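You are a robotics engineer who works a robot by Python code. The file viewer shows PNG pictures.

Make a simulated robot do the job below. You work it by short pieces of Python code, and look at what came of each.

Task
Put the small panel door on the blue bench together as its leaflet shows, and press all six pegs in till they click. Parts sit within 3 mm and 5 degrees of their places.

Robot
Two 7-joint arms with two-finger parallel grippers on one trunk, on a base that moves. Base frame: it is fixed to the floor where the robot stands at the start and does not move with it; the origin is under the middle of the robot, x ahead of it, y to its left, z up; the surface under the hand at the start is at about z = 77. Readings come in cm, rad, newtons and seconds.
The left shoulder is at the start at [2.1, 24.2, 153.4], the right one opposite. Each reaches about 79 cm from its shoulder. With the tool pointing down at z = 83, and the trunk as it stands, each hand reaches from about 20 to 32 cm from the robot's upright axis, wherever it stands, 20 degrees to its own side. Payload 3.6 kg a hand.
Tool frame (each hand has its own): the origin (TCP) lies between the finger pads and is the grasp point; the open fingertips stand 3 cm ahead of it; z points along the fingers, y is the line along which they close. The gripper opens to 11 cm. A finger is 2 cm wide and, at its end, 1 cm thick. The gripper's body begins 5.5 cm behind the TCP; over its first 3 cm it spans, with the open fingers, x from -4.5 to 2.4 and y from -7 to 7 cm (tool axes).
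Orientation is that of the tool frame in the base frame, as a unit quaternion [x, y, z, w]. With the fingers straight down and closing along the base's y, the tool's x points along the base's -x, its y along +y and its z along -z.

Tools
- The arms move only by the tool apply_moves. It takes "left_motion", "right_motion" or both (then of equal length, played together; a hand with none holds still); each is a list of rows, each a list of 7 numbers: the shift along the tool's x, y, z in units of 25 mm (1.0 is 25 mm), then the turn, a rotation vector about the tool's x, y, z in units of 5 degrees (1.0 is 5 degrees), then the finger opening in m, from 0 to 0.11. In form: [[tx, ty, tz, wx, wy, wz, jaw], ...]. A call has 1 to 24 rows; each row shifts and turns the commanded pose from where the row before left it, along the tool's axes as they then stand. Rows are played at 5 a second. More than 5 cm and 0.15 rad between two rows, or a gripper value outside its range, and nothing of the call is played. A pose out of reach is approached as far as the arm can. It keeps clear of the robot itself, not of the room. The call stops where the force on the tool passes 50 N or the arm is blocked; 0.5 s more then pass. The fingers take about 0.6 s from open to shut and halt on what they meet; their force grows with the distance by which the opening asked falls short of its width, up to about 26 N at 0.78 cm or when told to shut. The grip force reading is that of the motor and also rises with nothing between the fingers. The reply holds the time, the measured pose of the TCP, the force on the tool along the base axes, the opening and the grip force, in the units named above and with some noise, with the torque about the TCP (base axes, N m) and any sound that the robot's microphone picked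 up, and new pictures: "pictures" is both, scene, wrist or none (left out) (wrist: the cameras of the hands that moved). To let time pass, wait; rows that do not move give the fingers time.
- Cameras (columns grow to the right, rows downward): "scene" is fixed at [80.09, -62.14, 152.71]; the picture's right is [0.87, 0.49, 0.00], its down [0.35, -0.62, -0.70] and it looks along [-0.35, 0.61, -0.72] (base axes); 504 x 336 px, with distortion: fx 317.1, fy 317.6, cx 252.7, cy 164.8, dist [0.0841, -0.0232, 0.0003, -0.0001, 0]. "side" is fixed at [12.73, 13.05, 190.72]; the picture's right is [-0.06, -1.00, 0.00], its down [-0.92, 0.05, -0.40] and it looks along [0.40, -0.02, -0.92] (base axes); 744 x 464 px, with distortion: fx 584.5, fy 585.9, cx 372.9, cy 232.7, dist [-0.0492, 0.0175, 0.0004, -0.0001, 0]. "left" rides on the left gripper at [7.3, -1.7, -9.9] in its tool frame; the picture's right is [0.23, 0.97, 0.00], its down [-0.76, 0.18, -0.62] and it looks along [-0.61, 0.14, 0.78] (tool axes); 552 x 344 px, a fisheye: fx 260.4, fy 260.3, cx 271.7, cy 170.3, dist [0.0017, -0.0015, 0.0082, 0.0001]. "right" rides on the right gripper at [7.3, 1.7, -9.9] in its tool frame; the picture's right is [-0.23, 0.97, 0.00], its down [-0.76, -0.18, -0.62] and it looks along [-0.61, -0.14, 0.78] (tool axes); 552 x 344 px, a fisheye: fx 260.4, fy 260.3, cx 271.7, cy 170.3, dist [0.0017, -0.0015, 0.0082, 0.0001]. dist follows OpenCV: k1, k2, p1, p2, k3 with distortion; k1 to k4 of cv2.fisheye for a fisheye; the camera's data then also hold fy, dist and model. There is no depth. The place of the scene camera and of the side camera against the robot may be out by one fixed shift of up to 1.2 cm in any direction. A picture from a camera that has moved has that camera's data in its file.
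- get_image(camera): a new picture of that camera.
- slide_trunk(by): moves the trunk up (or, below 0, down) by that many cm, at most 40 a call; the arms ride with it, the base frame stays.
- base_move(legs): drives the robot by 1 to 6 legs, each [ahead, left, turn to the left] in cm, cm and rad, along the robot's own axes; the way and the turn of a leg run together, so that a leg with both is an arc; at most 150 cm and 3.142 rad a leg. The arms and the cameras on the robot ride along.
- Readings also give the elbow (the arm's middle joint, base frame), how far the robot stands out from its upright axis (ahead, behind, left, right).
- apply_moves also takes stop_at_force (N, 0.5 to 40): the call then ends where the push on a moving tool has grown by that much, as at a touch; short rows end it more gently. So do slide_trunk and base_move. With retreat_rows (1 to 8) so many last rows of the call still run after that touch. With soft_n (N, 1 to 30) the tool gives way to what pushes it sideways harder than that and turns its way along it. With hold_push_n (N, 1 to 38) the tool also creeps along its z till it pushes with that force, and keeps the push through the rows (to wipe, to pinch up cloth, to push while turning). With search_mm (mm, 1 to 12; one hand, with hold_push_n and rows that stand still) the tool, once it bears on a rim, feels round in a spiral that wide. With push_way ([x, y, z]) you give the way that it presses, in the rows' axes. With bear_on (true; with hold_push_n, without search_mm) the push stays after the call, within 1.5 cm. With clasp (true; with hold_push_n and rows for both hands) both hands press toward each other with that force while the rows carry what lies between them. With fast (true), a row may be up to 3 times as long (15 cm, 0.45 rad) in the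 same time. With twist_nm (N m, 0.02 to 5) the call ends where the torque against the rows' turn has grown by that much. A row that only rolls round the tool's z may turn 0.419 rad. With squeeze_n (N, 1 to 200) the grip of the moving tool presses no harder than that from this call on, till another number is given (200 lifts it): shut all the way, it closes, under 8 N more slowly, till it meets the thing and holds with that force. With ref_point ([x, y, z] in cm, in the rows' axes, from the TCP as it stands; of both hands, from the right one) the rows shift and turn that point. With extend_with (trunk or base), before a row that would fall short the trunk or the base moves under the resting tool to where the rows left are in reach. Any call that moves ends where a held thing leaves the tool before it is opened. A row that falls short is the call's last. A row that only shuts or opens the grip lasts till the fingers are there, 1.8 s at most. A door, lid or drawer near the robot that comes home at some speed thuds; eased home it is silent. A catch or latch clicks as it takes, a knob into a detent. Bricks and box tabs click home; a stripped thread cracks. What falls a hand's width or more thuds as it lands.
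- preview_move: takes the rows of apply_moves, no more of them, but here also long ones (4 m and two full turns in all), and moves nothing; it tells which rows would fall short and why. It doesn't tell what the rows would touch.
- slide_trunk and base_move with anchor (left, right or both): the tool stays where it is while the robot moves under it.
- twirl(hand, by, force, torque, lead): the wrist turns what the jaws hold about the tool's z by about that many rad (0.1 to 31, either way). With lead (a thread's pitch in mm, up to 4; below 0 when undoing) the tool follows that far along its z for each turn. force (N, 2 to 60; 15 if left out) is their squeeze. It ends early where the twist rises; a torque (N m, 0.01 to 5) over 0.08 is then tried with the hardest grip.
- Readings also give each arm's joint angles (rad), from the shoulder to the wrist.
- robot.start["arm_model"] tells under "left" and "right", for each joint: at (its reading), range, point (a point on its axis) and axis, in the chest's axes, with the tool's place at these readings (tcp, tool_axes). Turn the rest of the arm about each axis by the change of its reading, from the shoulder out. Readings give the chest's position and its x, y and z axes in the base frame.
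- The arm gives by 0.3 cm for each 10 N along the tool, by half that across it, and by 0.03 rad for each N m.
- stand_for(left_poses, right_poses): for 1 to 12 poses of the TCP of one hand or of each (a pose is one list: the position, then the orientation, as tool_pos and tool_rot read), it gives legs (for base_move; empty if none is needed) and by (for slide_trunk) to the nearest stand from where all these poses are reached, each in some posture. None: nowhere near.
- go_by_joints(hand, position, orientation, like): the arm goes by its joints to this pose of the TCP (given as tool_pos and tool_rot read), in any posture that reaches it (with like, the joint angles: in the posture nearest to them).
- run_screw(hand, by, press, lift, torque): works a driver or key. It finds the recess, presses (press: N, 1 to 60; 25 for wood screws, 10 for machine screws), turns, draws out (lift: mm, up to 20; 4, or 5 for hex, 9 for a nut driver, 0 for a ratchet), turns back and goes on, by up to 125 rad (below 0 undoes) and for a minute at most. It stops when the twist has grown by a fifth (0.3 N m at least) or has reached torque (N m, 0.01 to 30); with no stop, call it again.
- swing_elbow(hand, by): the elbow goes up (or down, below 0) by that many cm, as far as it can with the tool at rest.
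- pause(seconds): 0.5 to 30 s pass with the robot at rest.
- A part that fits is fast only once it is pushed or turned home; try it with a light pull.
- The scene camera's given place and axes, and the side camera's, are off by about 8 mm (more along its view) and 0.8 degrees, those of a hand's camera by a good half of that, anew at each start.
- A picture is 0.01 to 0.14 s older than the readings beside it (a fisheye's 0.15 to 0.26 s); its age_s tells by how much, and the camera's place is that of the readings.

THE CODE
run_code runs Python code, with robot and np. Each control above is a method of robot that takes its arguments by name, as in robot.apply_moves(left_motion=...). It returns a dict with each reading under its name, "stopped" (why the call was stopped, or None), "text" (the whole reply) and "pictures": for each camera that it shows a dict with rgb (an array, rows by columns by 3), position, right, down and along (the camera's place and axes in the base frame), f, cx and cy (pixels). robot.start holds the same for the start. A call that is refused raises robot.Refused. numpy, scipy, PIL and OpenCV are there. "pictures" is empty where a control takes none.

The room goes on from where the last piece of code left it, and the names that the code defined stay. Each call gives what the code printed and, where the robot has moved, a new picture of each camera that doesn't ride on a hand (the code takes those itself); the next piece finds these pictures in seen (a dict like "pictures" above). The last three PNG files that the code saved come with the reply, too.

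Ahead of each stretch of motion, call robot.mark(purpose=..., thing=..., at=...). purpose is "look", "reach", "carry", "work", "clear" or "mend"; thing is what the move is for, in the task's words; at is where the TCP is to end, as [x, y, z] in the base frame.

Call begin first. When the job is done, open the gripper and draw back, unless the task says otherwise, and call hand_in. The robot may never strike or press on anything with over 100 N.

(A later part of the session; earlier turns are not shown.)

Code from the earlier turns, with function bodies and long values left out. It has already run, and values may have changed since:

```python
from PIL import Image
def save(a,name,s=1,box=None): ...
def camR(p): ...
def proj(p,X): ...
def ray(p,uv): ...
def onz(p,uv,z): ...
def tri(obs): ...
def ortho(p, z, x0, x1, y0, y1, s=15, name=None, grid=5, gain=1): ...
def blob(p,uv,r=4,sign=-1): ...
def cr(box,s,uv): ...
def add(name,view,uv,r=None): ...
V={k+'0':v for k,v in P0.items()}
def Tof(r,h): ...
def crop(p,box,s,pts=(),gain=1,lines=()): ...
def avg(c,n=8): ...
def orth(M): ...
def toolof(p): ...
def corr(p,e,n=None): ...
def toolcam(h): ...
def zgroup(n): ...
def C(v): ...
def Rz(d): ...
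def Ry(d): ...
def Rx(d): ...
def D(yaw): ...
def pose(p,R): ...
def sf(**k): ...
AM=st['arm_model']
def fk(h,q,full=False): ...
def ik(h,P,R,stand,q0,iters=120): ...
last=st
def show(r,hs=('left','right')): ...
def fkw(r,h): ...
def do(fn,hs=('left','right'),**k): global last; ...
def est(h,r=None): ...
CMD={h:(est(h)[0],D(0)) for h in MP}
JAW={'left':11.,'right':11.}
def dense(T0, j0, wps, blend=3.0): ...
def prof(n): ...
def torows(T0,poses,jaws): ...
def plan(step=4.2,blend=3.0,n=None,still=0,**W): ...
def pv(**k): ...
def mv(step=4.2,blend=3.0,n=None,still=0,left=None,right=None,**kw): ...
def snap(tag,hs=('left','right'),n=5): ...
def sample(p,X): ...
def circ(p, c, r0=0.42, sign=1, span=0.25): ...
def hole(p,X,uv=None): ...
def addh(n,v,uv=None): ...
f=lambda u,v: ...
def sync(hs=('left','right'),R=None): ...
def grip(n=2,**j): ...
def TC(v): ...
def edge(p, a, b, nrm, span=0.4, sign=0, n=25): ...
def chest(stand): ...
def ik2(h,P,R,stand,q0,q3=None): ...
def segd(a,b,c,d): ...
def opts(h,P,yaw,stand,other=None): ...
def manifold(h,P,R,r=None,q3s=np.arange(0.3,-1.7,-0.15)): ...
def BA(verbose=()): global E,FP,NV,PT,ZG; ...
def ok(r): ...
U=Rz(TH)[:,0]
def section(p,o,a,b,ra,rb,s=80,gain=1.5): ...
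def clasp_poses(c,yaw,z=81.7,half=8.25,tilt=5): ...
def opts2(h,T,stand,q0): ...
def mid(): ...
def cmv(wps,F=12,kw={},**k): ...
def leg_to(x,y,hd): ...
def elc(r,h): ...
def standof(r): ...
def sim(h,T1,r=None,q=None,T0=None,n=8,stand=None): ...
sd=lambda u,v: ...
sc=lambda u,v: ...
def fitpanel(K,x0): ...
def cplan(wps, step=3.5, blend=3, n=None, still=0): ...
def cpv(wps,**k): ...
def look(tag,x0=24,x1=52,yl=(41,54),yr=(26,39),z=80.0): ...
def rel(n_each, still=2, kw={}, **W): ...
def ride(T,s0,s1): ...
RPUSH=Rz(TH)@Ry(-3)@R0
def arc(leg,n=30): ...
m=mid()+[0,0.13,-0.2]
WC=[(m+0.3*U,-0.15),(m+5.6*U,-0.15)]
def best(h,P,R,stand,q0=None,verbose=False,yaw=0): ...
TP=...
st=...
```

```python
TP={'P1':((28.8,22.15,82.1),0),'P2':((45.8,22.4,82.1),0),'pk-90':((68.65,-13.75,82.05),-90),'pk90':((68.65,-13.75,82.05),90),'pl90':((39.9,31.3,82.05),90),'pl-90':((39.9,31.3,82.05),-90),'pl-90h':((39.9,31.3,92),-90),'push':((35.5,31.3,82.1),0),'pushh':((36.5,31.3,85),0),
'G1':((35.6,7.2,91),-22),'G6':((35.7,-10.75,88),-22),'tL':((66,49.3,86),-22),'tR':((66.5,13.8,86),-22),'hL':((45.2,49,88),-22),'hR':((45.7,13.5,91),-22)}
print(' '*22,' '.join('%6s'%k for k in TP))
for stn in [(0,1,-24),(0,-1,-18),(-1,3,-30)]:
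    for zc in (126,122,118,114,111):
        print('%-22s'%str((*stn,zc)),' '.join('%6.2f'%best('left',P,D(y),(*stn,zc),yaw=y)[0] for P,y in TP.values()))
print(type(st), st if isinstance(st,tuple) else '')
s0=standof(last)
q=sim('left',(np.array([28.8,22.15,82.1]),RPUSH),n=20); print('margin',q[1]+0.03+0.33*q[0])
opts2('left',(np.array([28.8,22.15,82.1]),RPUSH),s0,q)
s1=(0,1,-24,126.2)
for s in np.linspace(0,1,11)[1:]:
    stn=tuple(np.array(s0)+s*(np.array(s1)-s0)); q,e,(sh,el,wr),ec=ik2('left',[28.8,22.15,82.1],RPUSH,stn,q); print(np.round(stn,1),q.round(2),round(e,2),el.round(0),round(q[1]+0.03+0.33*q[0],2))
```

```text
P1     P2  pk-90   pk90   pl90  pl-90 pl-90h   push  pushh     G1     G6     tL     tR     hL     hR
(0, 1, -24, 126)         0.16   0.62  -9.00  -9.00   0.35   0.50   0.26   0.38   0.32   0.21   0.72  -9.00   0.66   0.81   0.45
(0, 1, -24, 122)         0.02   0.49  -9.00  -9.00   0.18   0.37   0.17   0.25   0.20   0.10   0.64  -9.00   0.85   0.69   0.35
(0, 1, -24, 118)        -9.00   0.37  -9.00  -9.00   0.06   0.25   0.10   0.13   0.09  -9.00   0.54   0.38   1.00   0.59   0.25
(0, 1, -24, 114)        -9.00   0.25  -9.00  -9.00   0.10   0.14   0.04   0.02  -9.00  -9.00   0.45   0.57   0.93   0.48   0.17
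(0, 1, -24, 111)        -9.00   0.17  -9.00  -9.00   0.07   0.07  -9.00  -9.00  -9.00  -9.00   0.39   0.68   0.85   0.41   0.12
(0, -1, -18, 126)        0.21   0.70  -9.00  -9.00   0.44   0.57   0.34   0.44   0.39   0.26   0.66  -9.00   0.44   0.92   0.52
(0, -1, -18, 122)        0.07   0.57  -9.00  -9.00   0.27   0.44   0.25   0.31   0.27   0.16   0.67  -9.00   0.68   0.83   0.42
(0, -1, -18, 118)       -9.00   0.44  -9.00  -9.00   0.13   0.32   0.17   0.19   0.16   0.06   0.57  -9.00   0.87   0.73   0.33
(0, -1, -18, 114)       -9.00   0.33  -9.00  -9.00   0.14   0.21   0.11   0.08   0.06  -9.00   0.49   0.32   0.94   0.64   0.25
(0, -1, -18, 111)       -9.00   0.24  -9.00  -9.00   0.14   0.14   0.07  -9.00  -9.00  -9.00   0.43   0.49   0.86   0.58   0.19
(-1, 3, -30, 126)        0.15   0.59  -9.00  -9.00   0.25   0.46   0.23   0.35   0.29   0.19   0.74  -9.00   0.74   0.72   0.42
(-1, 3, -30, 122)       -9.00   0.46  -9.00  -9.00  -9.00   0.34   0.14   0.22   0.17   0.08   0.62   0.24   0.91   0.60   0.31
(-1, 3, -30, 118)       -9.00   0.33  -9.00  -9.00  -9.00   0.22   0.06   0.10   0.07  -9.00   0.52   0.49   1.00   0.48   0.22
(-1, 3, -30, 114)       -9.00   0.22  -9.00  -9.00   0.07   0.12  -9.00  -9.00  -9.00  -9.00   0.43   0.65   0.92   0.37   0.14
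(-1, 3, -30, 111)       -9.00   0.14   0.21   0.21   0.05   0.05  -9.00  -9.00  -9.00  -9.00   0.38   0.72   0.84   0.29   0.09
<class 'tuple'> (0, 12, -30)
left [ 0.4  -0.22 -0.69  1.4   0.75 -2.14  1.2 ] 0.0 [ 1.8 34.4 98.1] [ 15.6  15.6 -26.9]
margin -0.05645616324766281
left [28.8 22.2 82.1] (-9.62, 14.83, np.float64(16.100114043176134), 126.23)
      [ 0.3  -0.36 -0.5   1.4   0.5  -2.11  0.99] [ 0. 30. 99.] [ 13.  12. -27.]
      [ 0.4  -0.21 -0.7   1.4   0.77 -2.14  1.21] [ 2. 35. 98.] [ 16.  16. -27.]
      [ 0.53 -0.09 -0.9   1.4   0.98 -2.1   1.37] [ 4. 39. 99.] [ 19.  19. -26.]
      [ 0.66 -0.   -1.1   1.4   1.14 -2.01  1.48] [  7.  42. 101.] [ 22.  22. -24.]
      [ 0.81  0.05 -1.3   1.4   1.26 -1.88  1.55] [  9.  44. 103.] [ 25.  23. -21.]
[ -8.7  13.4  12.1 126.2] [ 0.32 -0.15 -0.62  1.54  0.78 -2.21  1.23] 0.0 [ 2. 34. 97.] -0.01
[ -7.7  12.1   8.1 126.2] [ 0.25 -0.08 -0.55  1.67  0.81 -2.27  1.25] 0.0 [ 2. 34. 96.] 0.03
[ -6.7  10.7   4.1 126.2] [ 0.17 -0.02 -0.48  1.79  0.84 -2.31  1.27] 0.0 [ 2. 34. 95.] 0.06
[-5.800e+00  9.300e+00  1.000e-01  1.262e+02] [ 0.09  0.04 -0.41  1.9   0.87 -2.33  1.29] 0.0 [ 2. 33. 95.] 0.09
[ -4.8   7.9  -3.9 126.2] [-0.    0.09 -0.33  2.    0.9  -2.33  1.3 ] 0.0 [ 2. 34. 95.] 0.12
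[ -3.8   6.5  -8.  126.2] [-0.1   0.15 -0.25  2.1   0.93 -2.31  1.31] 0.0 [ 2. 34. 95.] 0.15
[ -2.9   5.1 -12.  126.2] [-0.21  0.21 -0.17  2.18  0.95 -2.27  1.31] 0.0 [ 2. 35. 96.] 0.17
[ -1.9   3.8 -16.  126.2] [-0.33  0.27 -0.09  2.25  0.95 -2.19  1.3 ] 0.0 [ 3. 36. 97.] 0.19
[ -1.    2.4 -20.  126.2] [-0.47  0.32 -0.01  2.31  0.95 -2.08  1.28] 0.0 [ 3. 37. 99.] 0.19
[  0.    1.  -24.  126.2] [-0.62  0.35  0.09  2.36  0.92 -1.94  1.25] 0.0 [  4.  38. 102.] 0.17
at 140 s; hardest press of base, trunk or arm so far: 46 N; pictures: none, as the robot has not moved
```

```python
st=robot.start
p=avg('scene'); pc_=C(p)
for uv in [(0,112),(85,78),(0,90)]: print(uv,onz(pc_,np.array(uv,float),77).round(0))
print('leg foot',onz(pc_,np.array([120,115.]),0).round(0))
for uv in [(133,185),(142,205),(163,223)]: print('base rim',onz(pc_,np.array(uv,float),3).round(0),onz(pc_,np.array(uv,float),15).round(0))
sync(R=None); print(CMD['left'][0],CMD['right'][0],JAW)
s0=standof(last)
L0=CMD['left'][0]; R0p=CMD['right'][0]
park=ride((np.array([36,-26,94.]),D(75)),(0,0,0),s0); print(park[0])
WL=[(L0+[0,1.2,0.3],None,None),(L0+[-0.5,1.3,4.3],None,None),((31.5,29.5,86.6),D(-25),6.5)]
WR=[(R0p+[0,-1.2,0.3],None,None),(R0p+[0,-1.4,10.0],None,None),(park[0],park[1],None)]
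r=pv(left=WL,right=WR,blend=1.2)
```

```text
(0, 112) [-53. -21.  77.]
(85, 78) [-47.  12.  77.]
(0, 90) [-67. -12.  77.]
leg foot [-110.   63.    0.]
base rim [-48.  13.   3.] [-37.   7.  15.]
base rim [-32.   5.   3.] [-23.  -1.  15.]
base rim [-13.   1.   3.] [-6. -4. 15.]
[39.9782927  30.78285354 82.08608532] [40.17936435 13.79788283 81.89138508] {'left': np.float64(4.55), 'right': np.float64(4.5)}
[32.17826039 -0.16684729 94.        ]
rows 12
every row is in reach
at 140 s; hardest press of base, trunk or arm so far: 46 N; pictures: scene, side
```

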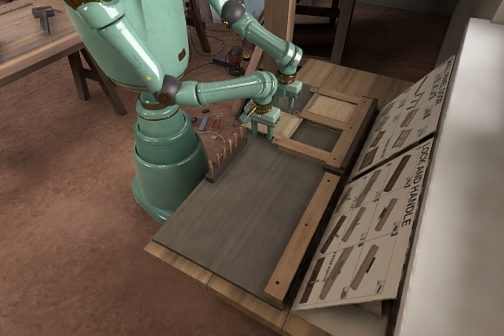

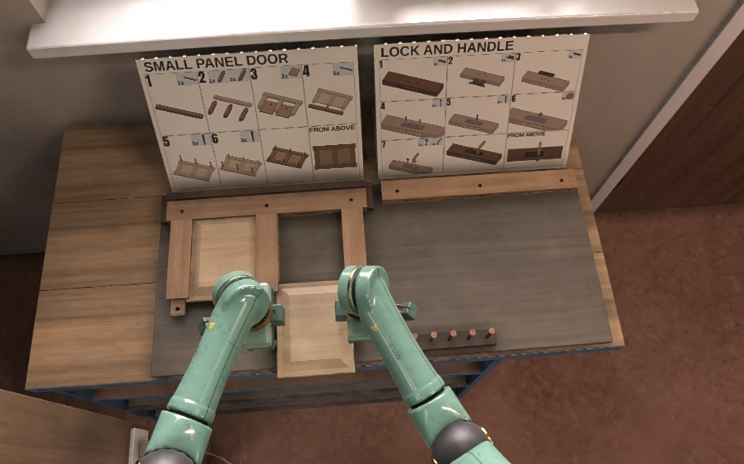

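```python
WL=[(L0+[0,1.4,0.1],None,None),(L0+[-0.5,1.5,4.3],None,None),((31.5,29.5,86.6),D(-25),6.5)]
WR=[(R0p+[0,-1.2,0.1],None,None),(R0p+[0,-1.4,10.0],None,None),(park[0],park[1],None)]
robot.mark(purpose='clear',thing='second panel',at=[31.5,29.5,86.6])
r=mv(left=WL,right=WR,blend=0.8)
if ok(r):
    q=np.array(r['left_joint angles']); s1=(-2.5,2.5,-14,126.2); s0=standof(r); T=est('left')
    for s in np.linspace(0,1,6)[1:]:
        stn=tuple(np.array(s0)+s*(np.array(s1)-s0)); q,e,(sh,el,wr),ec=ik2('left',T[0],T[1],stn,q); print(np.round(stn,1),q.round(2),round(e,2),el.round(0),round(q[1]+0.03+0.33*q[0],2))
```

```text
t 142.8 stopped: None | base [-9.62, 14.83, 0.281] chest z 126.22
  left [31.51 29.2  86.58] fk [31.38 29.1  86.6 ] ypr [-25.1  -0.6  -0.5] F [0.4, 0.1, 0.1] T [-0.01, -0.01, -0.02] open 6.55 0.1 q [0.564, -0.061, -0.665, 1.471, 1.159, -2.382, 0.888] elb [4.99, 40.41, 99.46]
  right [3.227e+01 9.000e-02 9.406e+01] fk [32.01 -0.   94.04] ypr [91.1 -0.4 -0.2] F [0.4, -0.4, -0.3] T [0.02, 0.0, 0.0] open 4.57 0.0 q [0.333, 0.593, -0.354, 2.161, 2.571, 2.88, 1.196] elb [15.53, -20.37, 100.99]
   left joints allow a turn about the tool's z of : [4.014, -0.873]
   right joints allow a turn about the tool's z of : [1.745, -4.363]
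   hardest press of base, trunk or arm so far : 46 N
   stops so far : 1
    left cmd [31.5 29.5 86.6] read-cmd [ 0.01 -0.3  -0.02]
    right cmd [32.18 -0.17 94.  ] read-cmd [0.09 0.26 0.06]
[ -8.2  12.4  10.1 126.2] [ 0.45  0.07 -0.55  1.67  1.26 -2.51  0.97] 0.0 [ 6. 40. 98.] 0.25
[ -6.8   9.9   4.1 126.2] [ 0.32  0.2  -0.42  1.85  1.36 -2.59  1.04] 0.0 [ 6. 40. 97.] 0.33
[ -5.3   7.4  -2.  126.2] [ 0.17  0.32 -0.27  2.01  1.43 -2.6   1.07] 0.0 [ 6. 40. 97.] 0.41
[ -3.9   5.   -8.  126.2] [-0.02  0.43 -0.1   2.14  1.45 -2.52  1.03] 0.0 [ 6. 41. 97.] 0.45
[ -2.5   2.5 -14.  126.2] [-0.26  0.49  0.12  2.25  1.43 -2.38  0.93] 0.0 [ 6. 41. 99.] 0.43
at 143 s; hardest press of base, trunk or arm so far: 46 N; pictures: scene, side
```

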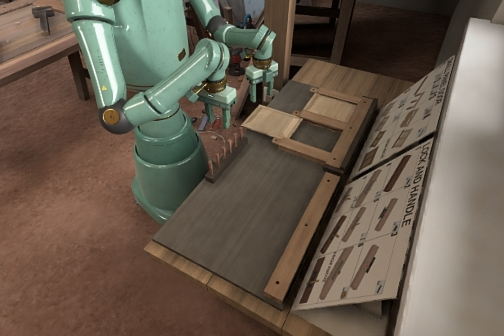

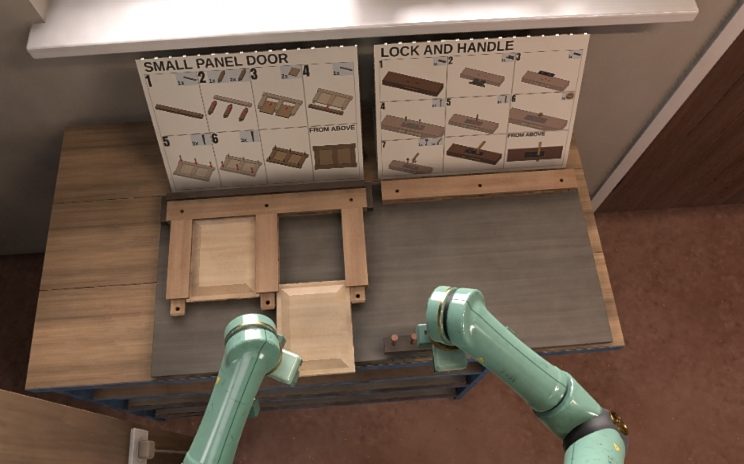

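```python
robot.mark(purpose='reach',thing='second panel',at=[28.8,22.15,82.1])
r=do('base_move',legs=[leg_to(-2.5,2.5,-14)],anchor='left'); sync()
snap('q1',('left',)); V['sideq1']=avg('side')
Image.fromarray(np.hstack([ortho(C('leftq1'),79.8,28,70,8,54,18,None,grid=2,gain=1.2),ortho(C('sideq1'),79.8,28,70,8,54,18,None,grid=2,gain=1.2)])).save('a.png')
W1=[((28.9,23.5,85.6),RPUSH,6.5),((28.8,22.15,82.15),RPUSH,6.5)]
r=pv(left=W1+[(np.array([28.8,22.15,82.15])+17*U,None,None)],blend=1.2)
```

```text
t 147.5 stopped: None | base [-2.53, 2.32, -0.233] chest z 126.45
  left [31.37 29.45 86.51] fk [31.29 29.5  86.76] ypr [-24.5  -0.3  -0.4] F [0.3, 0.7, 0.5] T [-0.01, -0.01, -0.01] open 6.55 0.1 q [-0.26, 0.506, 0.113, 2.246, 1.435, -2.368, 0.935] elb [5.33, 41.2, 99.57]
  right [ 26.76 -30.97  94.05] fk [ 26.69 -31.02  94.23] ypr [61.7 -0.4 -0.1] F [-0.4, 0.2, 0.2] T [0.01, 0.02, 0.0] open 4.57 0.0 q [0.332, 0.592, -0.353, 2.159, 2.571, 2.878, 1.196] elb [1.82, -40.52, 100.94]
   hardest press of base, trunk or arm so far : 46 N
   stops so far : 1
leftq1 cam [31.32 29.59 86.52] [-24.37  -0.18  -0.38] read [31.37 29.45 86.51] [-24.48  -0.32  -0.4 ] fk [31.29 29.5  86.76] [-24.48  -0.19  -0.5 ]
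rows 10
every row is in reach
at 147 s; hardest press of base, trunk or arm so far: 46 N; pictures: scene, side, a.png
```

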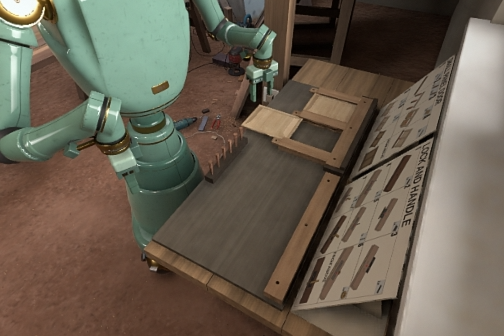

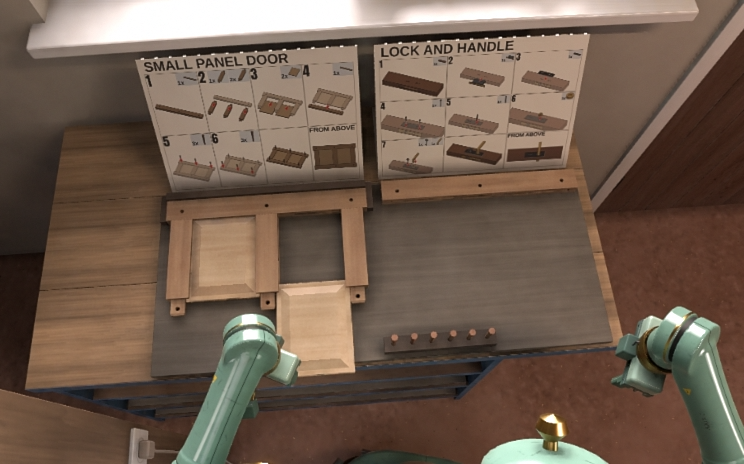

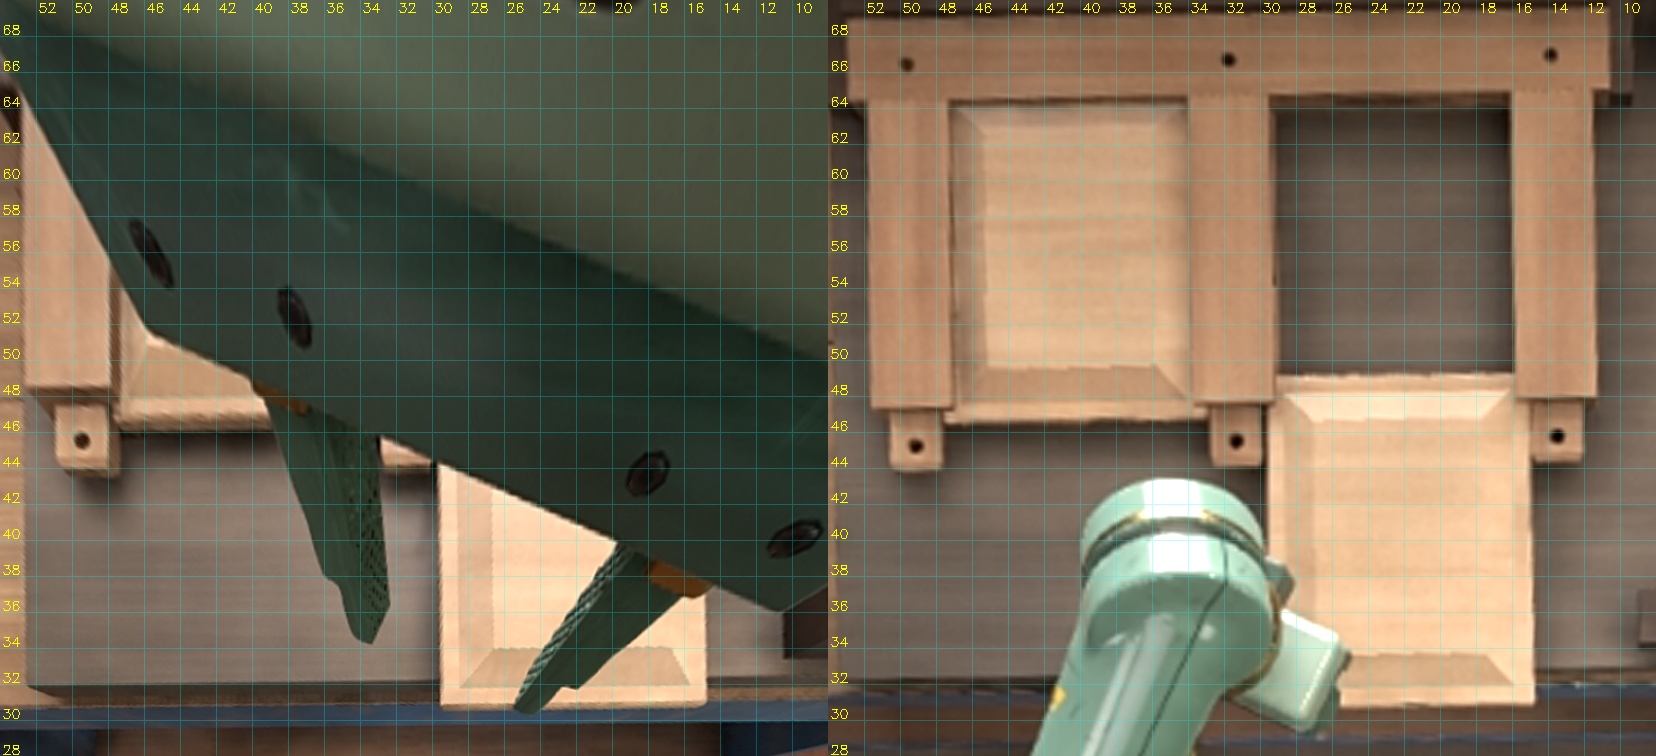

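```python
robot.mark(purpose='reach',thing='second panel',at=[28.8,22.15,82.15])
r=mv(left=W1,blend=1.2,step=3.5)
if ok(r):
    robot.mark(purpose='work',thing='second panel',at=[45.8,22.4,82.15])
    r=mv(left=[(np.array([28.8,22.15,82.15])+17.1*U,None,None)],n=14,stop_at_force=8)
    sync(('left',))
snap('q2',('left',)); V['sideq2']=avg('side')
Image.fromarray(crop(V['leftq2'],(0,0,552,344),2.6)).save('a.png')
Image.fromarray(crop(avg('scene'),(200,60,400,200),6)).save('b.png')
```

```text
t 149.2 stopped: None | base [-2.54, 2.32, -0.233] chest z 126.4
  left [28.82 22.26 81.98] fk [28.67 22.23 82.24] ypr [ 0.7 -2.8  0.2] F [0.5, -0.2, 0.3] T [-0.01, 0.0, -0.01] open 6.55 0.1 q [-0.288, 0.298, -0.101, 2.225, 0.99, -2.196, 1.279] elb [2.32, 35.28, 97.15]
   left joints allow a turn about the tool's z of : [4.887, -0.873]
   hardest press of base, trunk or arm so far : 46 N
   stops so far : 1
    left cmd [28.8  22.15 82.15] read-cmd [ 0.02  0.11 -0.17]
t 156.8 stopped: stopped in row 14 (left hand): the force on the tool changed by as much as was asked; the commanded pose now lies on the row's line, as far along as the tool got | base [-2.53, 2.32, -0.233] chest z 126.4
  left [45.68 22.44 82.19] fk [45.61 22.51 82.34] ypr [ 0.8 -2.8  0.2] F [-2.3, 0.3, 0.5] T [0.02, 0.06, 0.07] open 6.55 0.1 q [0.244, 0.304, -0.098, 1.689, 1.08, -2.204, 1.152] elb [17.4, 31.79, 96.98]
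   left joints allow a turn about the tool's z of : [4.363, -1.92]
   hardest press of base, trunk or arm so far : 46 N
   stops so far : 1
   stopped in row 14 (left hand) : the force on the tool changed by as much as was asked; the commanded pose now lies on the row's line, as far along as the tool got
    left cmd [45.68 22.44 82.19] read-cmd [0. 0. 0.]
leftq2 cam [45.69 22.47 82.16] [ 0.62 -2.85  0.14] read [45.68 22.44 82.19] [ 0.8  -2.75  0.21] fk [45.61 22.51 82.34] [ 0.67 -2.78  0.3 ]
at 157 s; hardest press of base, trunk or arm so far: 46 N; pictures: scene, side, a.png, b.png
```

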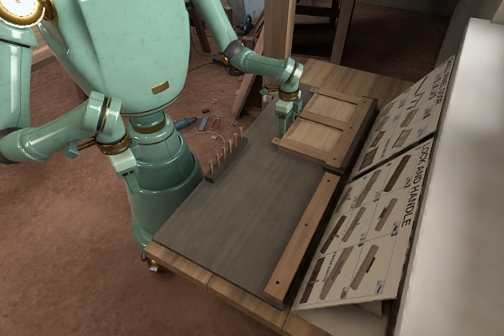

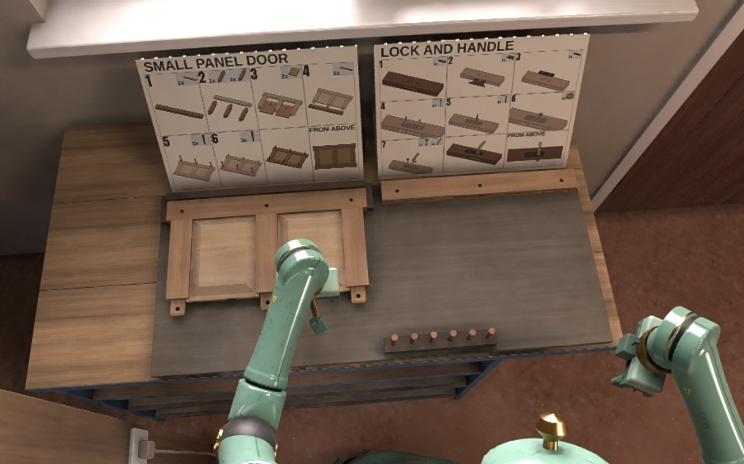

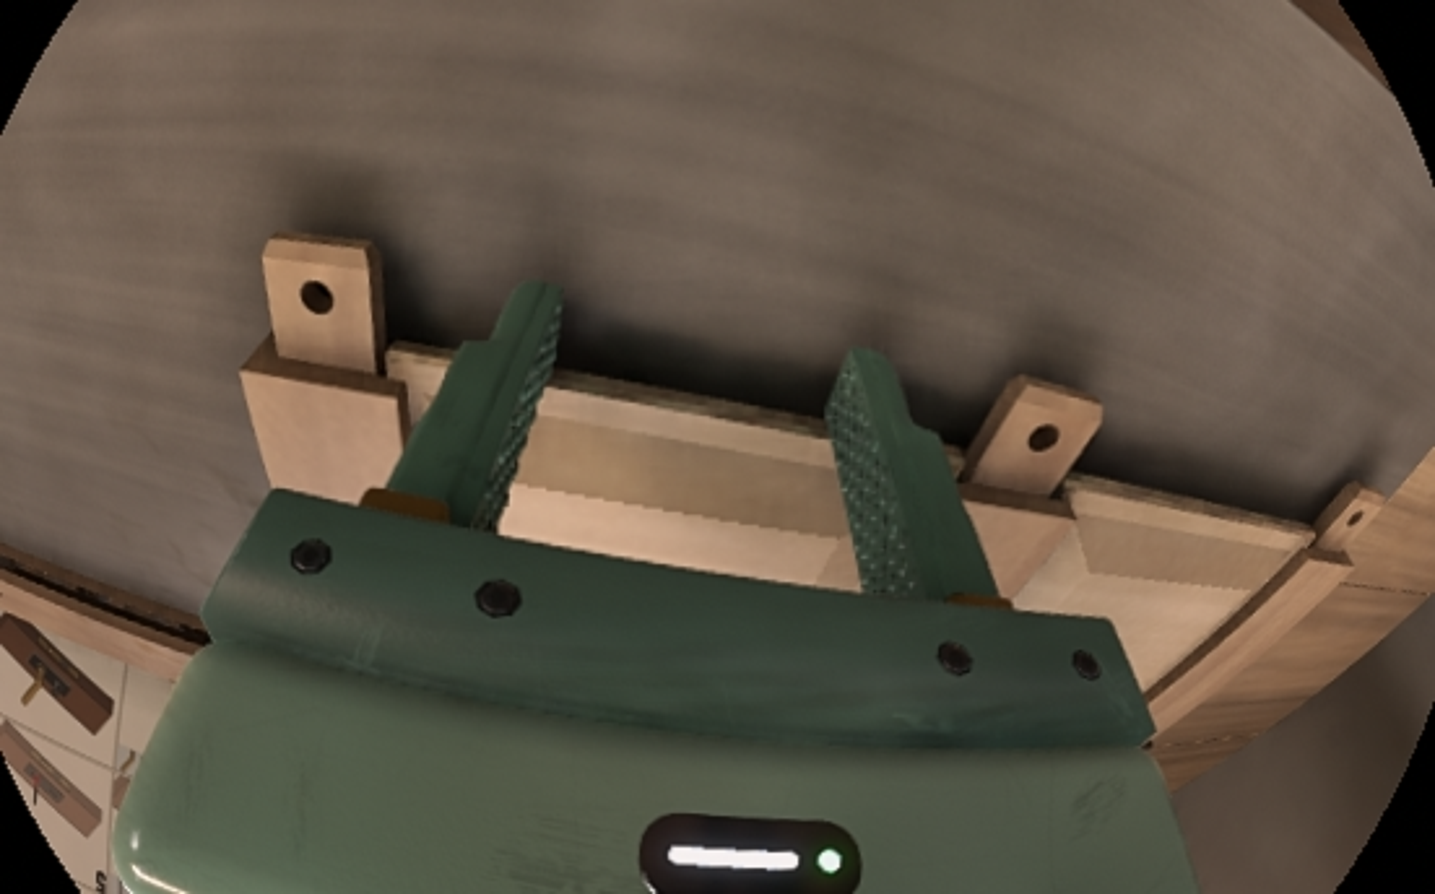

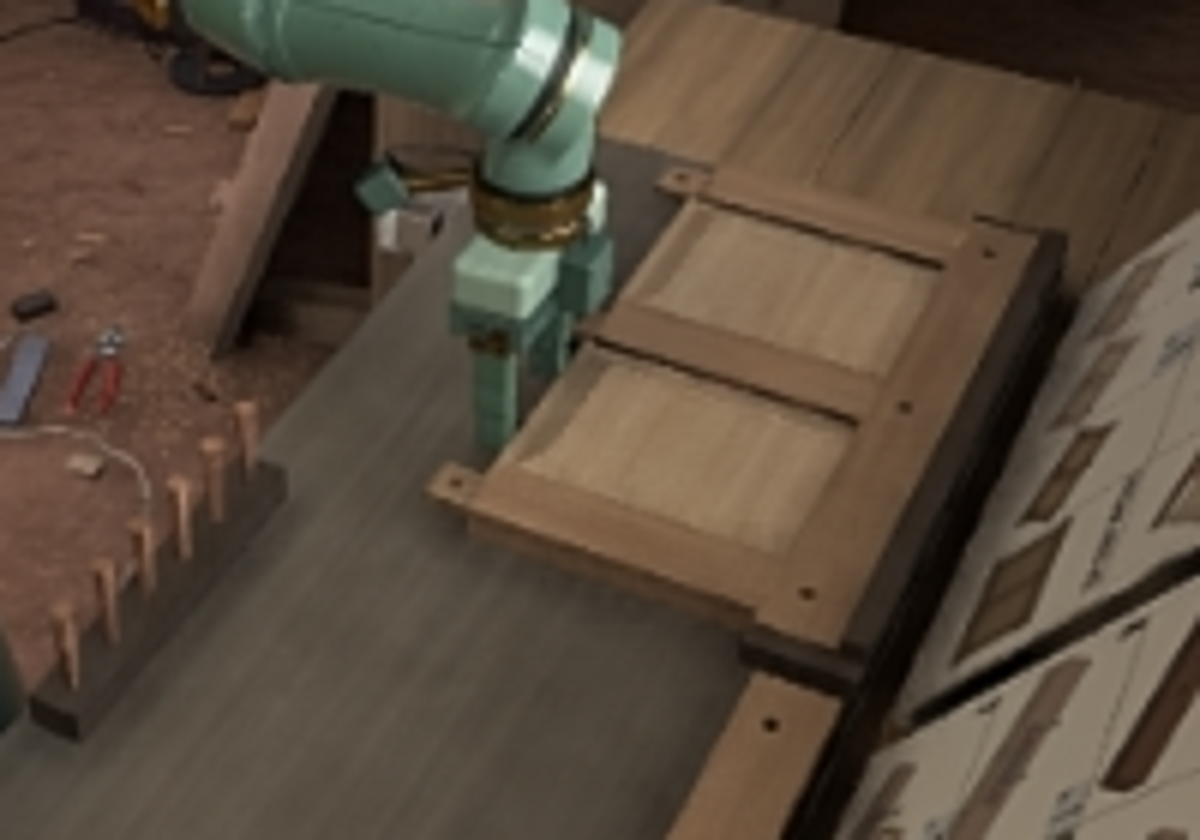

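```python
for n in ['hR','hM','hL']:
    u,rr,e=hole(C('leftq2'),PT[n]); print(n,PT[n].round(2),onz(C('leftq2'),u,PT[n][2]).round(2),round(rr,2),round(e,3))
for n in ['S2L','S2M','S2R','tL','tM','tR','hL','hR']:
    u,rr,e=hole(C('sideq2'),PT[n]); print(n,PT[n].round(2),onz(C('sideq2'),u,PT[n][2]).round(2))
TP={'pk-90':((68.65,-13.75,82.05),-90),'pl90':((39.9,31.3,82.05),90),'pl90h':((39.9,31.3,90),90),'push':((35.5,31.3,82.1),0),'pushh':((36.5,31.3,85),0),'pushE':((41.7,31.3,82.1),0)}
print(' '*22,' '.join('%6s'%k for k in TP))
for stn in [(0,-10,-40),(0,-10,-45),(0,-6,-48),(1,-10,-42),(0,-14,-42),(-1,-10,-50)]:
    for zc in (126.4,):
        print('%-22s'%str((*stn,zc)),' '.join('%6.2f'%best('left',P,D(y),(*stn,zc),yaw=y)[0] for P,y in TP.values()))
for k,(P,y) in TP.items():
    b=best('left',P,D(y),(0,-10,-45,126.4),yaw=y); print(k,b[1].round(2) if b[1] is not None else None,b[2].round(0) if b[1] is not None else None)
Image.fromarray(np.vstack([ortho(C('sideq2'),78.7,62,78,-38,14,25,None,grid=2,gain=1.5),ortho(C(avg('scene')),78.7,62,78,-38,14,25,None,grid=2,gain=2)])).save('a.png')
Image.fromarray(crop(avg('scene'),(90,120,260,300),6,gain=1.8)).save('b.png')
```

```text
hR [45.71 13.5  80.01] [45.73 13.47 80.01] 0.44 0.006
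hM [45.52 31.31 80.01] [45.47 31.5  80.01] 0.45 0.013
hL [45.17 48.98 80.01] [44.56 46.1  80.01] 0.43 0.077
S2L [67.97  3.99 80.72] [67.95  4.01 80.72]
S2M [ 68.23 -13.7   80.71] [ 68.24 -13.7   80.71]
S2R [ 68.44 -31.45  80.72] [ 68.44 -31.42  80.72]
tL [65.98 49.33 80.72] [65.96 49.32 80.72]
tM [66.24 31.59 80.71] [66.23 31.58 80.71]
tR [66.48 13.8  80.72] [66.5  13.81 80.72]
hL [45.17 48.98 80.01] [45.14 49.03 80.01]
hR [45.71 13.5  80.01] [45.72 13.38 80.01]
                        pk-90   pl90  pl90h   push  pushh  pushE
(0, -10, -40, 126.4)     0.43   0.70   0.47  -9.00  -9.00   0.74
(0, -10, -45, 126.4)     0.62  -9.00   0.54  -9.00  -9.00  -9.00
(0, -6, -48, 126.4)      0.58  -9.00  -9.00  -9.00  -9.00  -9.00
(1, -10, -42, 126.4)     0.60  -9.00   0.50  -9.00  -9.00  -9.00
(0, -14, -42, 126.4)     0.63   0.55   0.47  -9.00  -9.00  -9.00
(-1, -10, -50, 126.4)    0.68  -9.00   0.59  -9.00  -9.00  -9.00
pk-90 [ 0.73  0.56 -0.3   0.87  1.17 -1.77 -0.39] [ 45.   2. 106.]
pl90 None None
pl90h [-0.37  2.01 -1.5   1.98  1.42  0.45  2.32] [ 45.  21. 136.]
push None None
pushh None None
pushE None None
at 157 s; hardest press of base, trunk or arm so far: 46 N; pictures: a.png, b.png
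```

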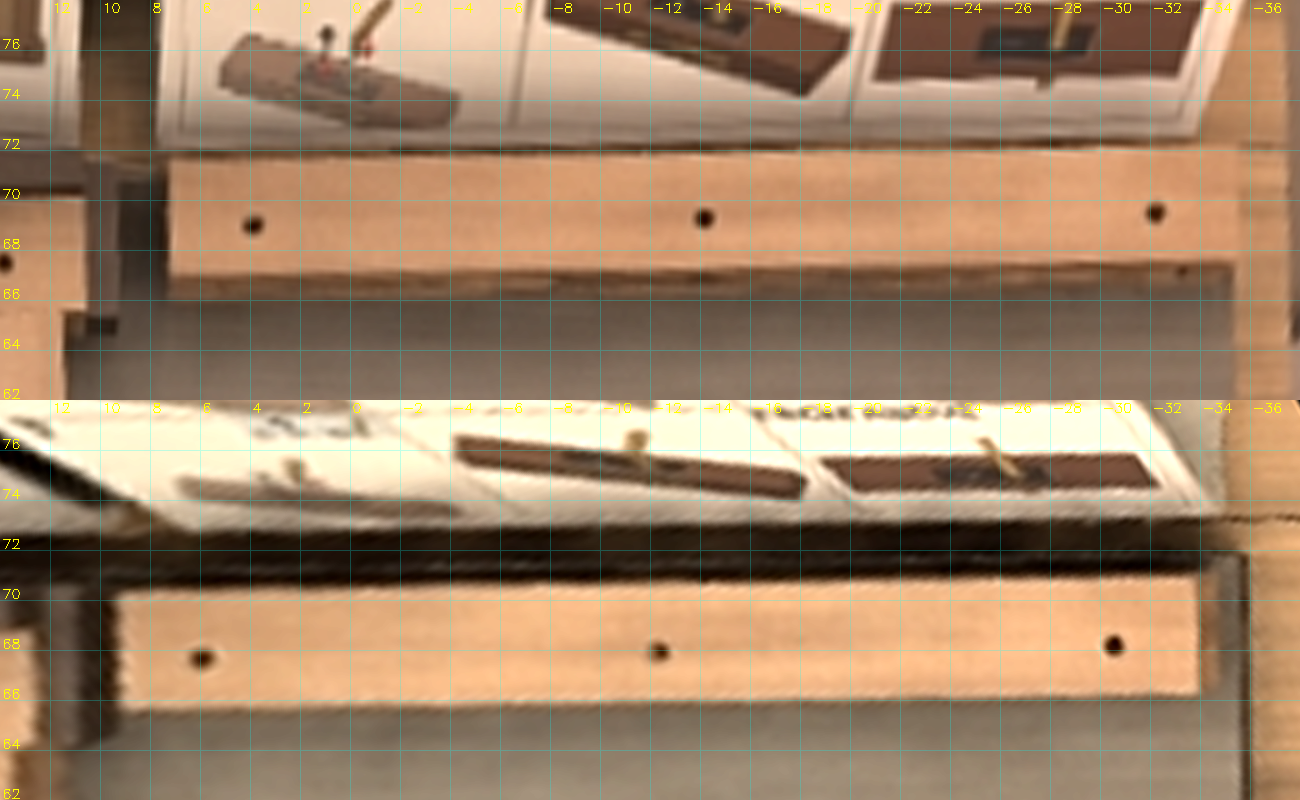

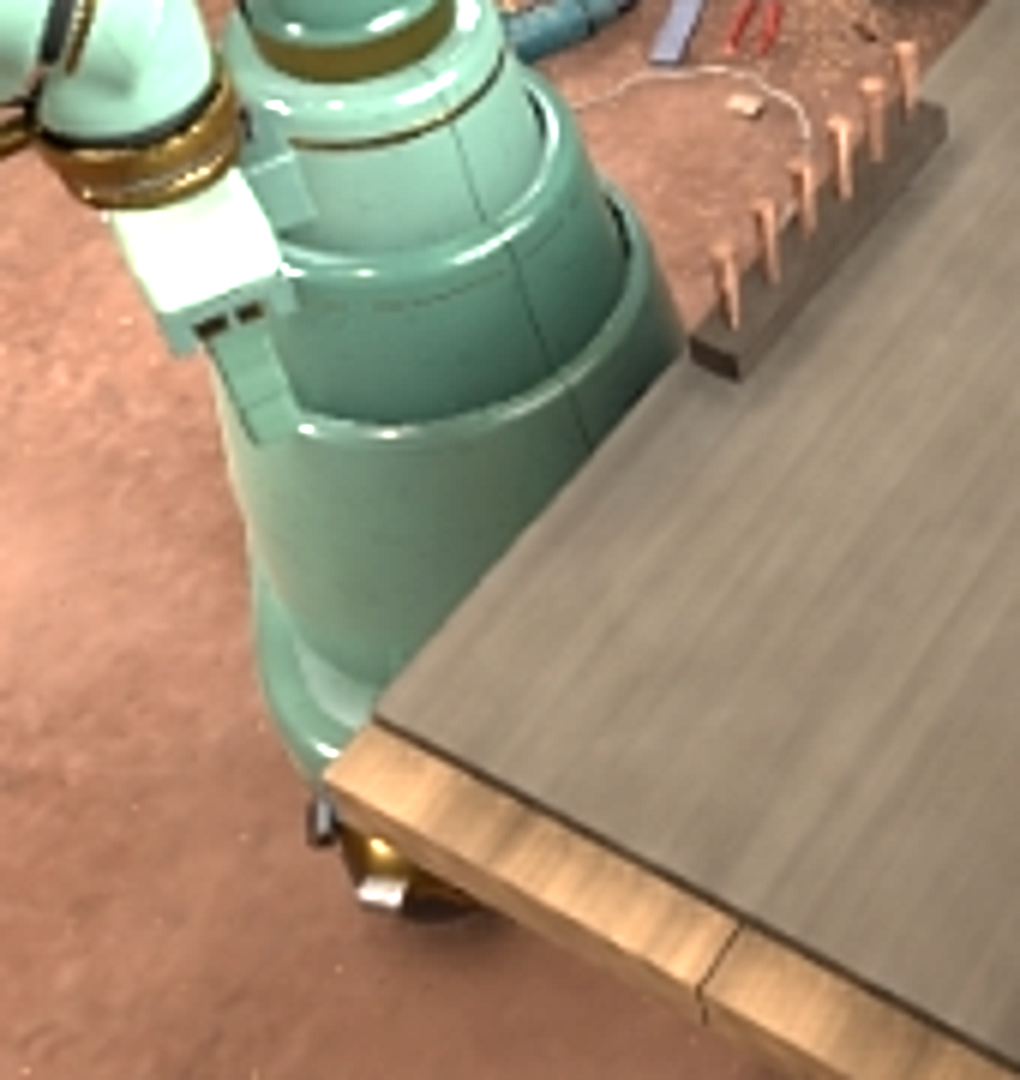

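```python
print(robot.start['stands out'],last['stands out'])
pc_=C(avg('scene')); s0=standof(last)
for uv,z in [((154,268.7),3),((160,273),0),((143,257),8),((145,248),20),((134,225),20),((153,261),10)]:
    X=onz(pc_,np.array(uv,float),z); Xr=ride((X,np.eye(3)),s0,(0,0,0))[0]; print(uv,X.round(0),Xr.round(0),np.hypot(*Xr[:2]).round(1))
Image.fromarray(crop(avg('right'),(0,0,552,344),2.6,gain=1.3)).save('a.png')
Image.fromarray(crop(V['leftq1'],(0,0,552,344),2.6,gain=1.3)).save('b.png')
def best(h,P,R,stand,q0=None,yaw=0):
    lo,hi=np.array(AM[h]['range']).T; out=[]
    pc,Rc=chest(stand); d=Rc.T@(np.array(P,float)-pc)-[0,24.2,0]; a=np.arctan2(d[1],d[0])
    for dq in (0.6,0.3,0,-0.3,-0.6,-0.9):
        q0=np.array([0.4*np.cos(a),0.3+0.3*np.sin(a),0,1.6,1.0,-2.2,0.6+np.radians(yaw-stand[2])-a])
        q,e,(sh,el,wr),elc=ik2(h,P,R,stand,np.clip(q0,-2.9,2.9),a+dq)
        if e<0.1 and q[5]<0:
            m=min(np.min(q-lo),np.min(hi-q),q[1]+0.03+0.33*q[0],q[3]-0.25)
            out.append((m,q,el,sh))
    if not out: return (-9,None,None,None)
    return max(out,key=lambda o:o[0])
print(' '*22,' '.join('%6s'%k for k in TP))
for stn in [(0,-10,-40),(0,-10,-45),(-2,-10,-48),(-3,-12,-50),(-2,-14,-44),(-4,-12,-55)]:
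    for zc in (126.4,):
        print('%-22s'%str((*stn,zc)),' '.join('%6.2f'%best('left',P,D(y),(*stn,zc),yaw=y)[0] for P,y in TP.values()))
for k,(P,y) in TP.items():
    b=best('left',P,D(y),(-2,-10,-48,126.4),yaw=y); print(k,b[1].round(2) if b[1] is not None else None,b[2].round(0) if b[1] is not None else None)
```

```text
[51.4, 27.0, 29.9, 31.9] [47.0, 31.1, 39.3, 48.2]
(154, 268.7) [  1. -22.   3.] [  9. -22.   3.] 24.1
(160, 273) [  3. -21.   0.] [ 11. -21.   0.] 24.0
(143, 257) [ -6. -21.   8.] [  2. -23.   8.] 23.4
(145, 248) [ -1. -21.  20.] [  7. -22.  20.] 22.9
(134, 225) [-14. -14.  20.] [ -8. -18.  20.] 19.9
(153, 261) [  1. -21.  10.] [  9. -22.  10.] 23.4
                        pk-90   pl90  pl90h   push  pushh  pushE
(0, -10, -40, 126.4)     0.43   0.44   0.51   0.41   0.46   0.46
(0, -10, -45, 126.4)     0.62   0.39   0.37   0.28   0.30   0.42
(-2, -10, -48, 126.4)    0.53   0.34   0.00   0.24   0.27   0.37
(-3, -12, -50, 126.4)    0.55   0.36   0.10   0.30   0.36   0.39
(-2, -14, -44, 126.4)    0.51   0.38   0.11   0.30   0.35   0.41
(-4, -12, -55, 126.4)    0.59   0.40   0.15   0.34   0.36   0.43
pk-90 [ 0.76  0.66 -0.43  0.78  1.28 -1.67 -0.43] [ 45.   1. 108.]
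pl90 [ 0.62  0.39  2.23  1.73  0.02 -2.02  0.67] [ 38.   2. 101.]
pl90h [-0.71  0.21  1.35  1.91  1.64 -2.24  2.19] [ 12.  24. 105.]
push [ 0.6   0.38  2.32  1.82  0.07 -2.05 -1.01] [ 37.   2. 101.]
pushh [ 0.24  0.16  2.01  1.87  0.79 -2.54 -0.25] [27.  5. 96.]
pushE [ 0.63  0.4   2.19  1.68 -0.   -2.   -0.87] [ 39.   3. 102.]
at 157 s; hardest press of base, trunk or arm so far: 46 N; pictures: a.png, b.png
```

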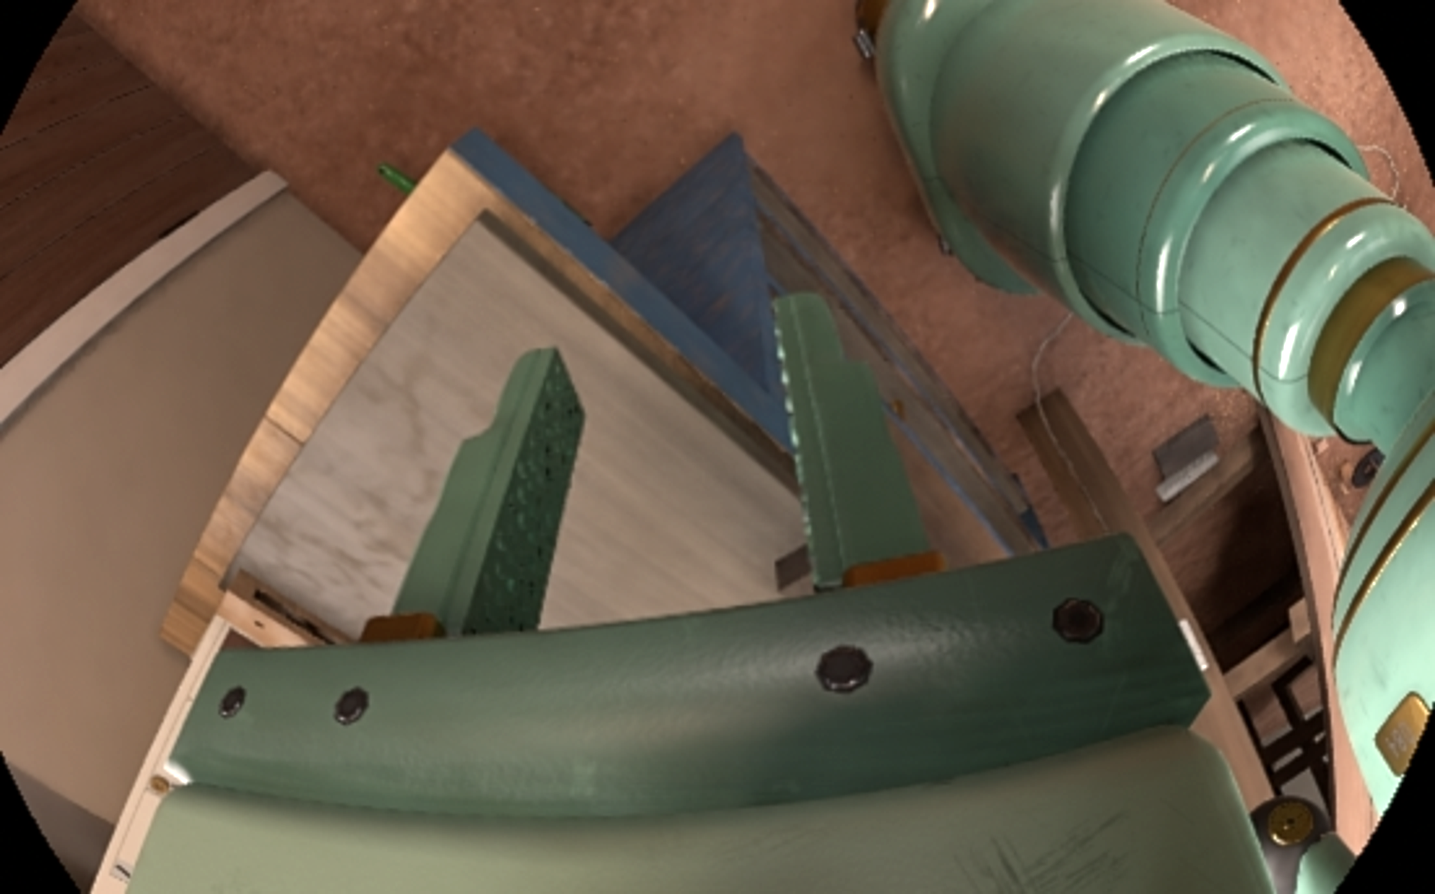

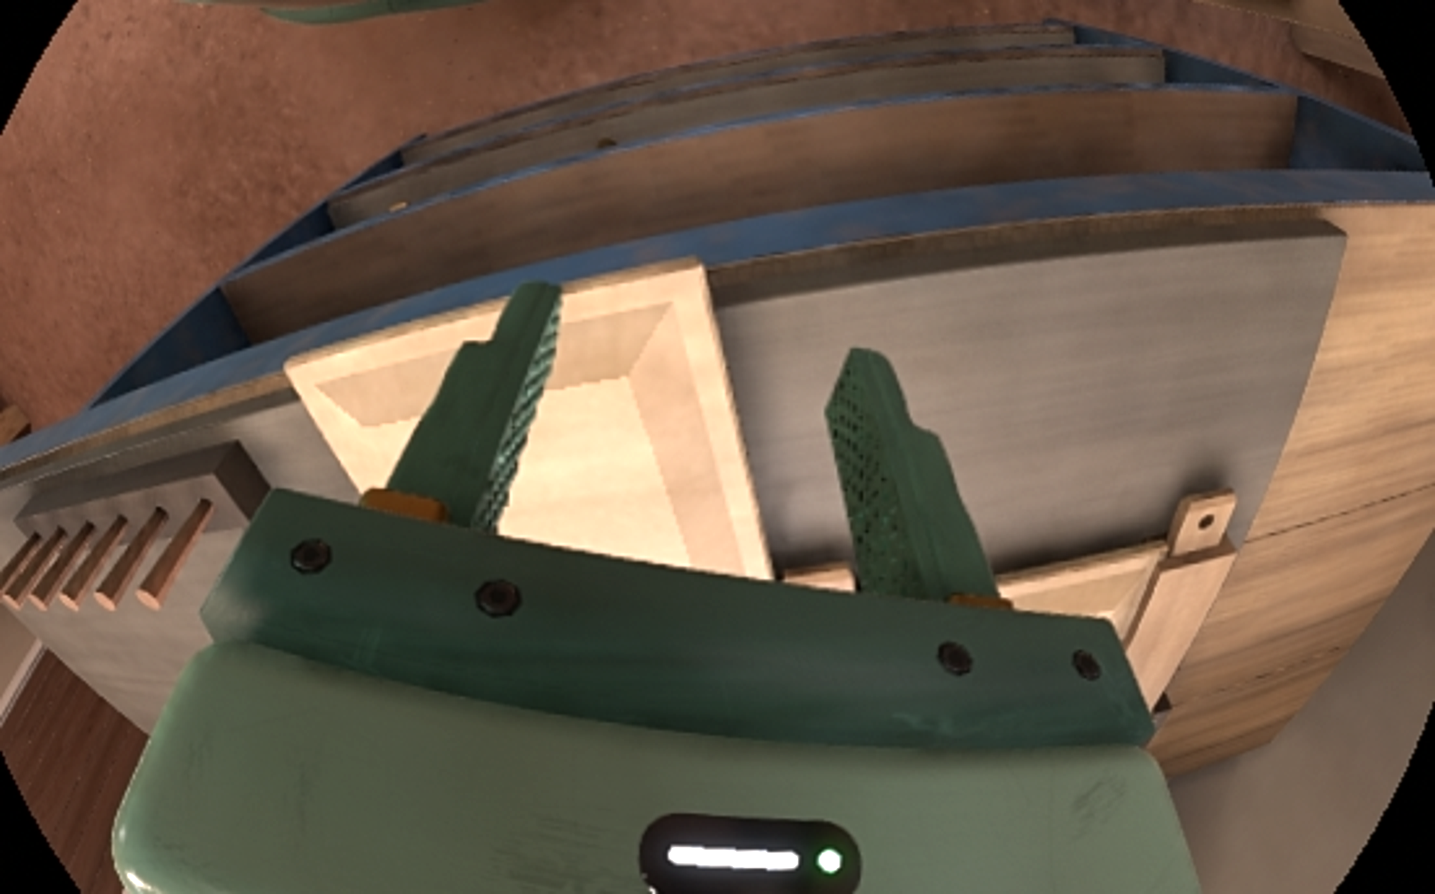

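```python
SA=(0,-10,-42); s0=standof(last)
Tl=ride((np.array([59,-13.75,88.]),D(-75)),SA,s0); print(Tl[0])
L0=CMD['left'][0]
robot.mark(purpose='clear',thing='second panel',at=[*map(float,Tl[0])])
r=mv(left=[(L0+[-0.7,0,0.5],None,None),(L0+[-0.4,0,3.6],None,None),(Tl[0],Tl[1],6.2)],blend=1.0)
if ok(r):
    robot.mark(purpose='reach',thing='second stile',at=[68.65,-13.75,82.1])
    r=do('base_move',legs=[leg_to(*SA)]); sync()
snap('s1',('left',)); V['sides1']=avg('side')
for n in ['S2L','S2M','S2R']:
    u,rr,e=hole(C('sides1'),PT[n]); print(n,PT[n].round(2),onz(C('sides1'),u,PT[n][2]).round(2))
Image.fromarray(crop(V['lefts1'],(0,0,552,344),2.6,pts=[proj(C('lefts1'),PT[n]) for n in ['S2L','S2M','S2R']])).save('a.png')
W=[((68.0,-13.72,86.5),D(-89.25),6.2),((68.63,-13.72,85.2),D(-89.25),6.2),((68.63,-13.72,82.1),D(-89.25),6.2)]
r=pv(left=W,blend=1.2)
```

```text
[51.04425992 27.31722332 88.        ]
t 159.1 stopped: None | base [-2.54, 2.32, -0.233] chest z 126.4
  left [51.08 27.27 87.86] fk [50.96 27.33 88.07] ypr [-46.3  -0.2   0.1] F [0.3, 0.4, 1.3] T [-0.02, 0.0, 0.02] open 6.23 0.0 q [0.45, 0.476, -0.119, 1.557, 1.398, -2.367, 0.417] elb [24.03, 35.42, 100.59]
   left joints allow a turn about the tool's z of : [3.316, -3.84]
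   hardest press of base, trunk or arm so far : 46 N
   stops so far : 1
    left cmd [51.04 27.32 88.  ] read-cmd [ 0.04 -0.05 -0.14]
t 160.9 stopped: None | base [0.25, -10.0, -0.731] chest z 126.25
  left [ 58.83 -13.27  87.95] fk [ 59.01 -13.37  88.01] ypr [-74.5  -0.3   0. ] F [-0.9, 0.5, 0.8] T [0.0, 0.0, 0.02] open 6.23 0.0 q [0.452, 0.475, -0.119, 1.557, 1.4, -2.368, 0.421] elb [38.77, 6.48, 100.83]
  right [ 10.   -53.09  93.97] fk [ 10.04 -53.07  94.12] ypr [33.5 -0.3 -0.1] F [0.3, 0.5, -0.4] T [-0.02, 0.01, 0.0] open 4.57 0.0 q [0.333, 0.592, -0.353, 2.161, 2.573, 2.88, 1.196] elb [-16.23, -49.73, 100.95]
   hardest press of base, trunk or arm so far : 46 N
   stops so far : 1
lefts1 cam [ 59.07 -13.16  87.84] [-7.433e+01 -2.600e-01  1.000e-02] read [ 58.83 -13.27  87.95] [-7.447e+01 -2.500e-01  5.000e-02] fk [ 59.01 -13.37  88.01] [-7.445e+01 -3.800e-01 -4.000e-02]
S2L [67.97  3.99 80.72] [67.97  4.03 80.72]
S2M [ 68.23 -13.7   80.71] [ 67.06 -15.48  80.71]
S2R [ 68.44 -31.45  80.72] [ 68.44 -31.44  80.72]
rows 5
every row is in reach
at 161 s; hardest press of base, trunk or arm so far: 46 N; pictures: scene, side, a.png
```

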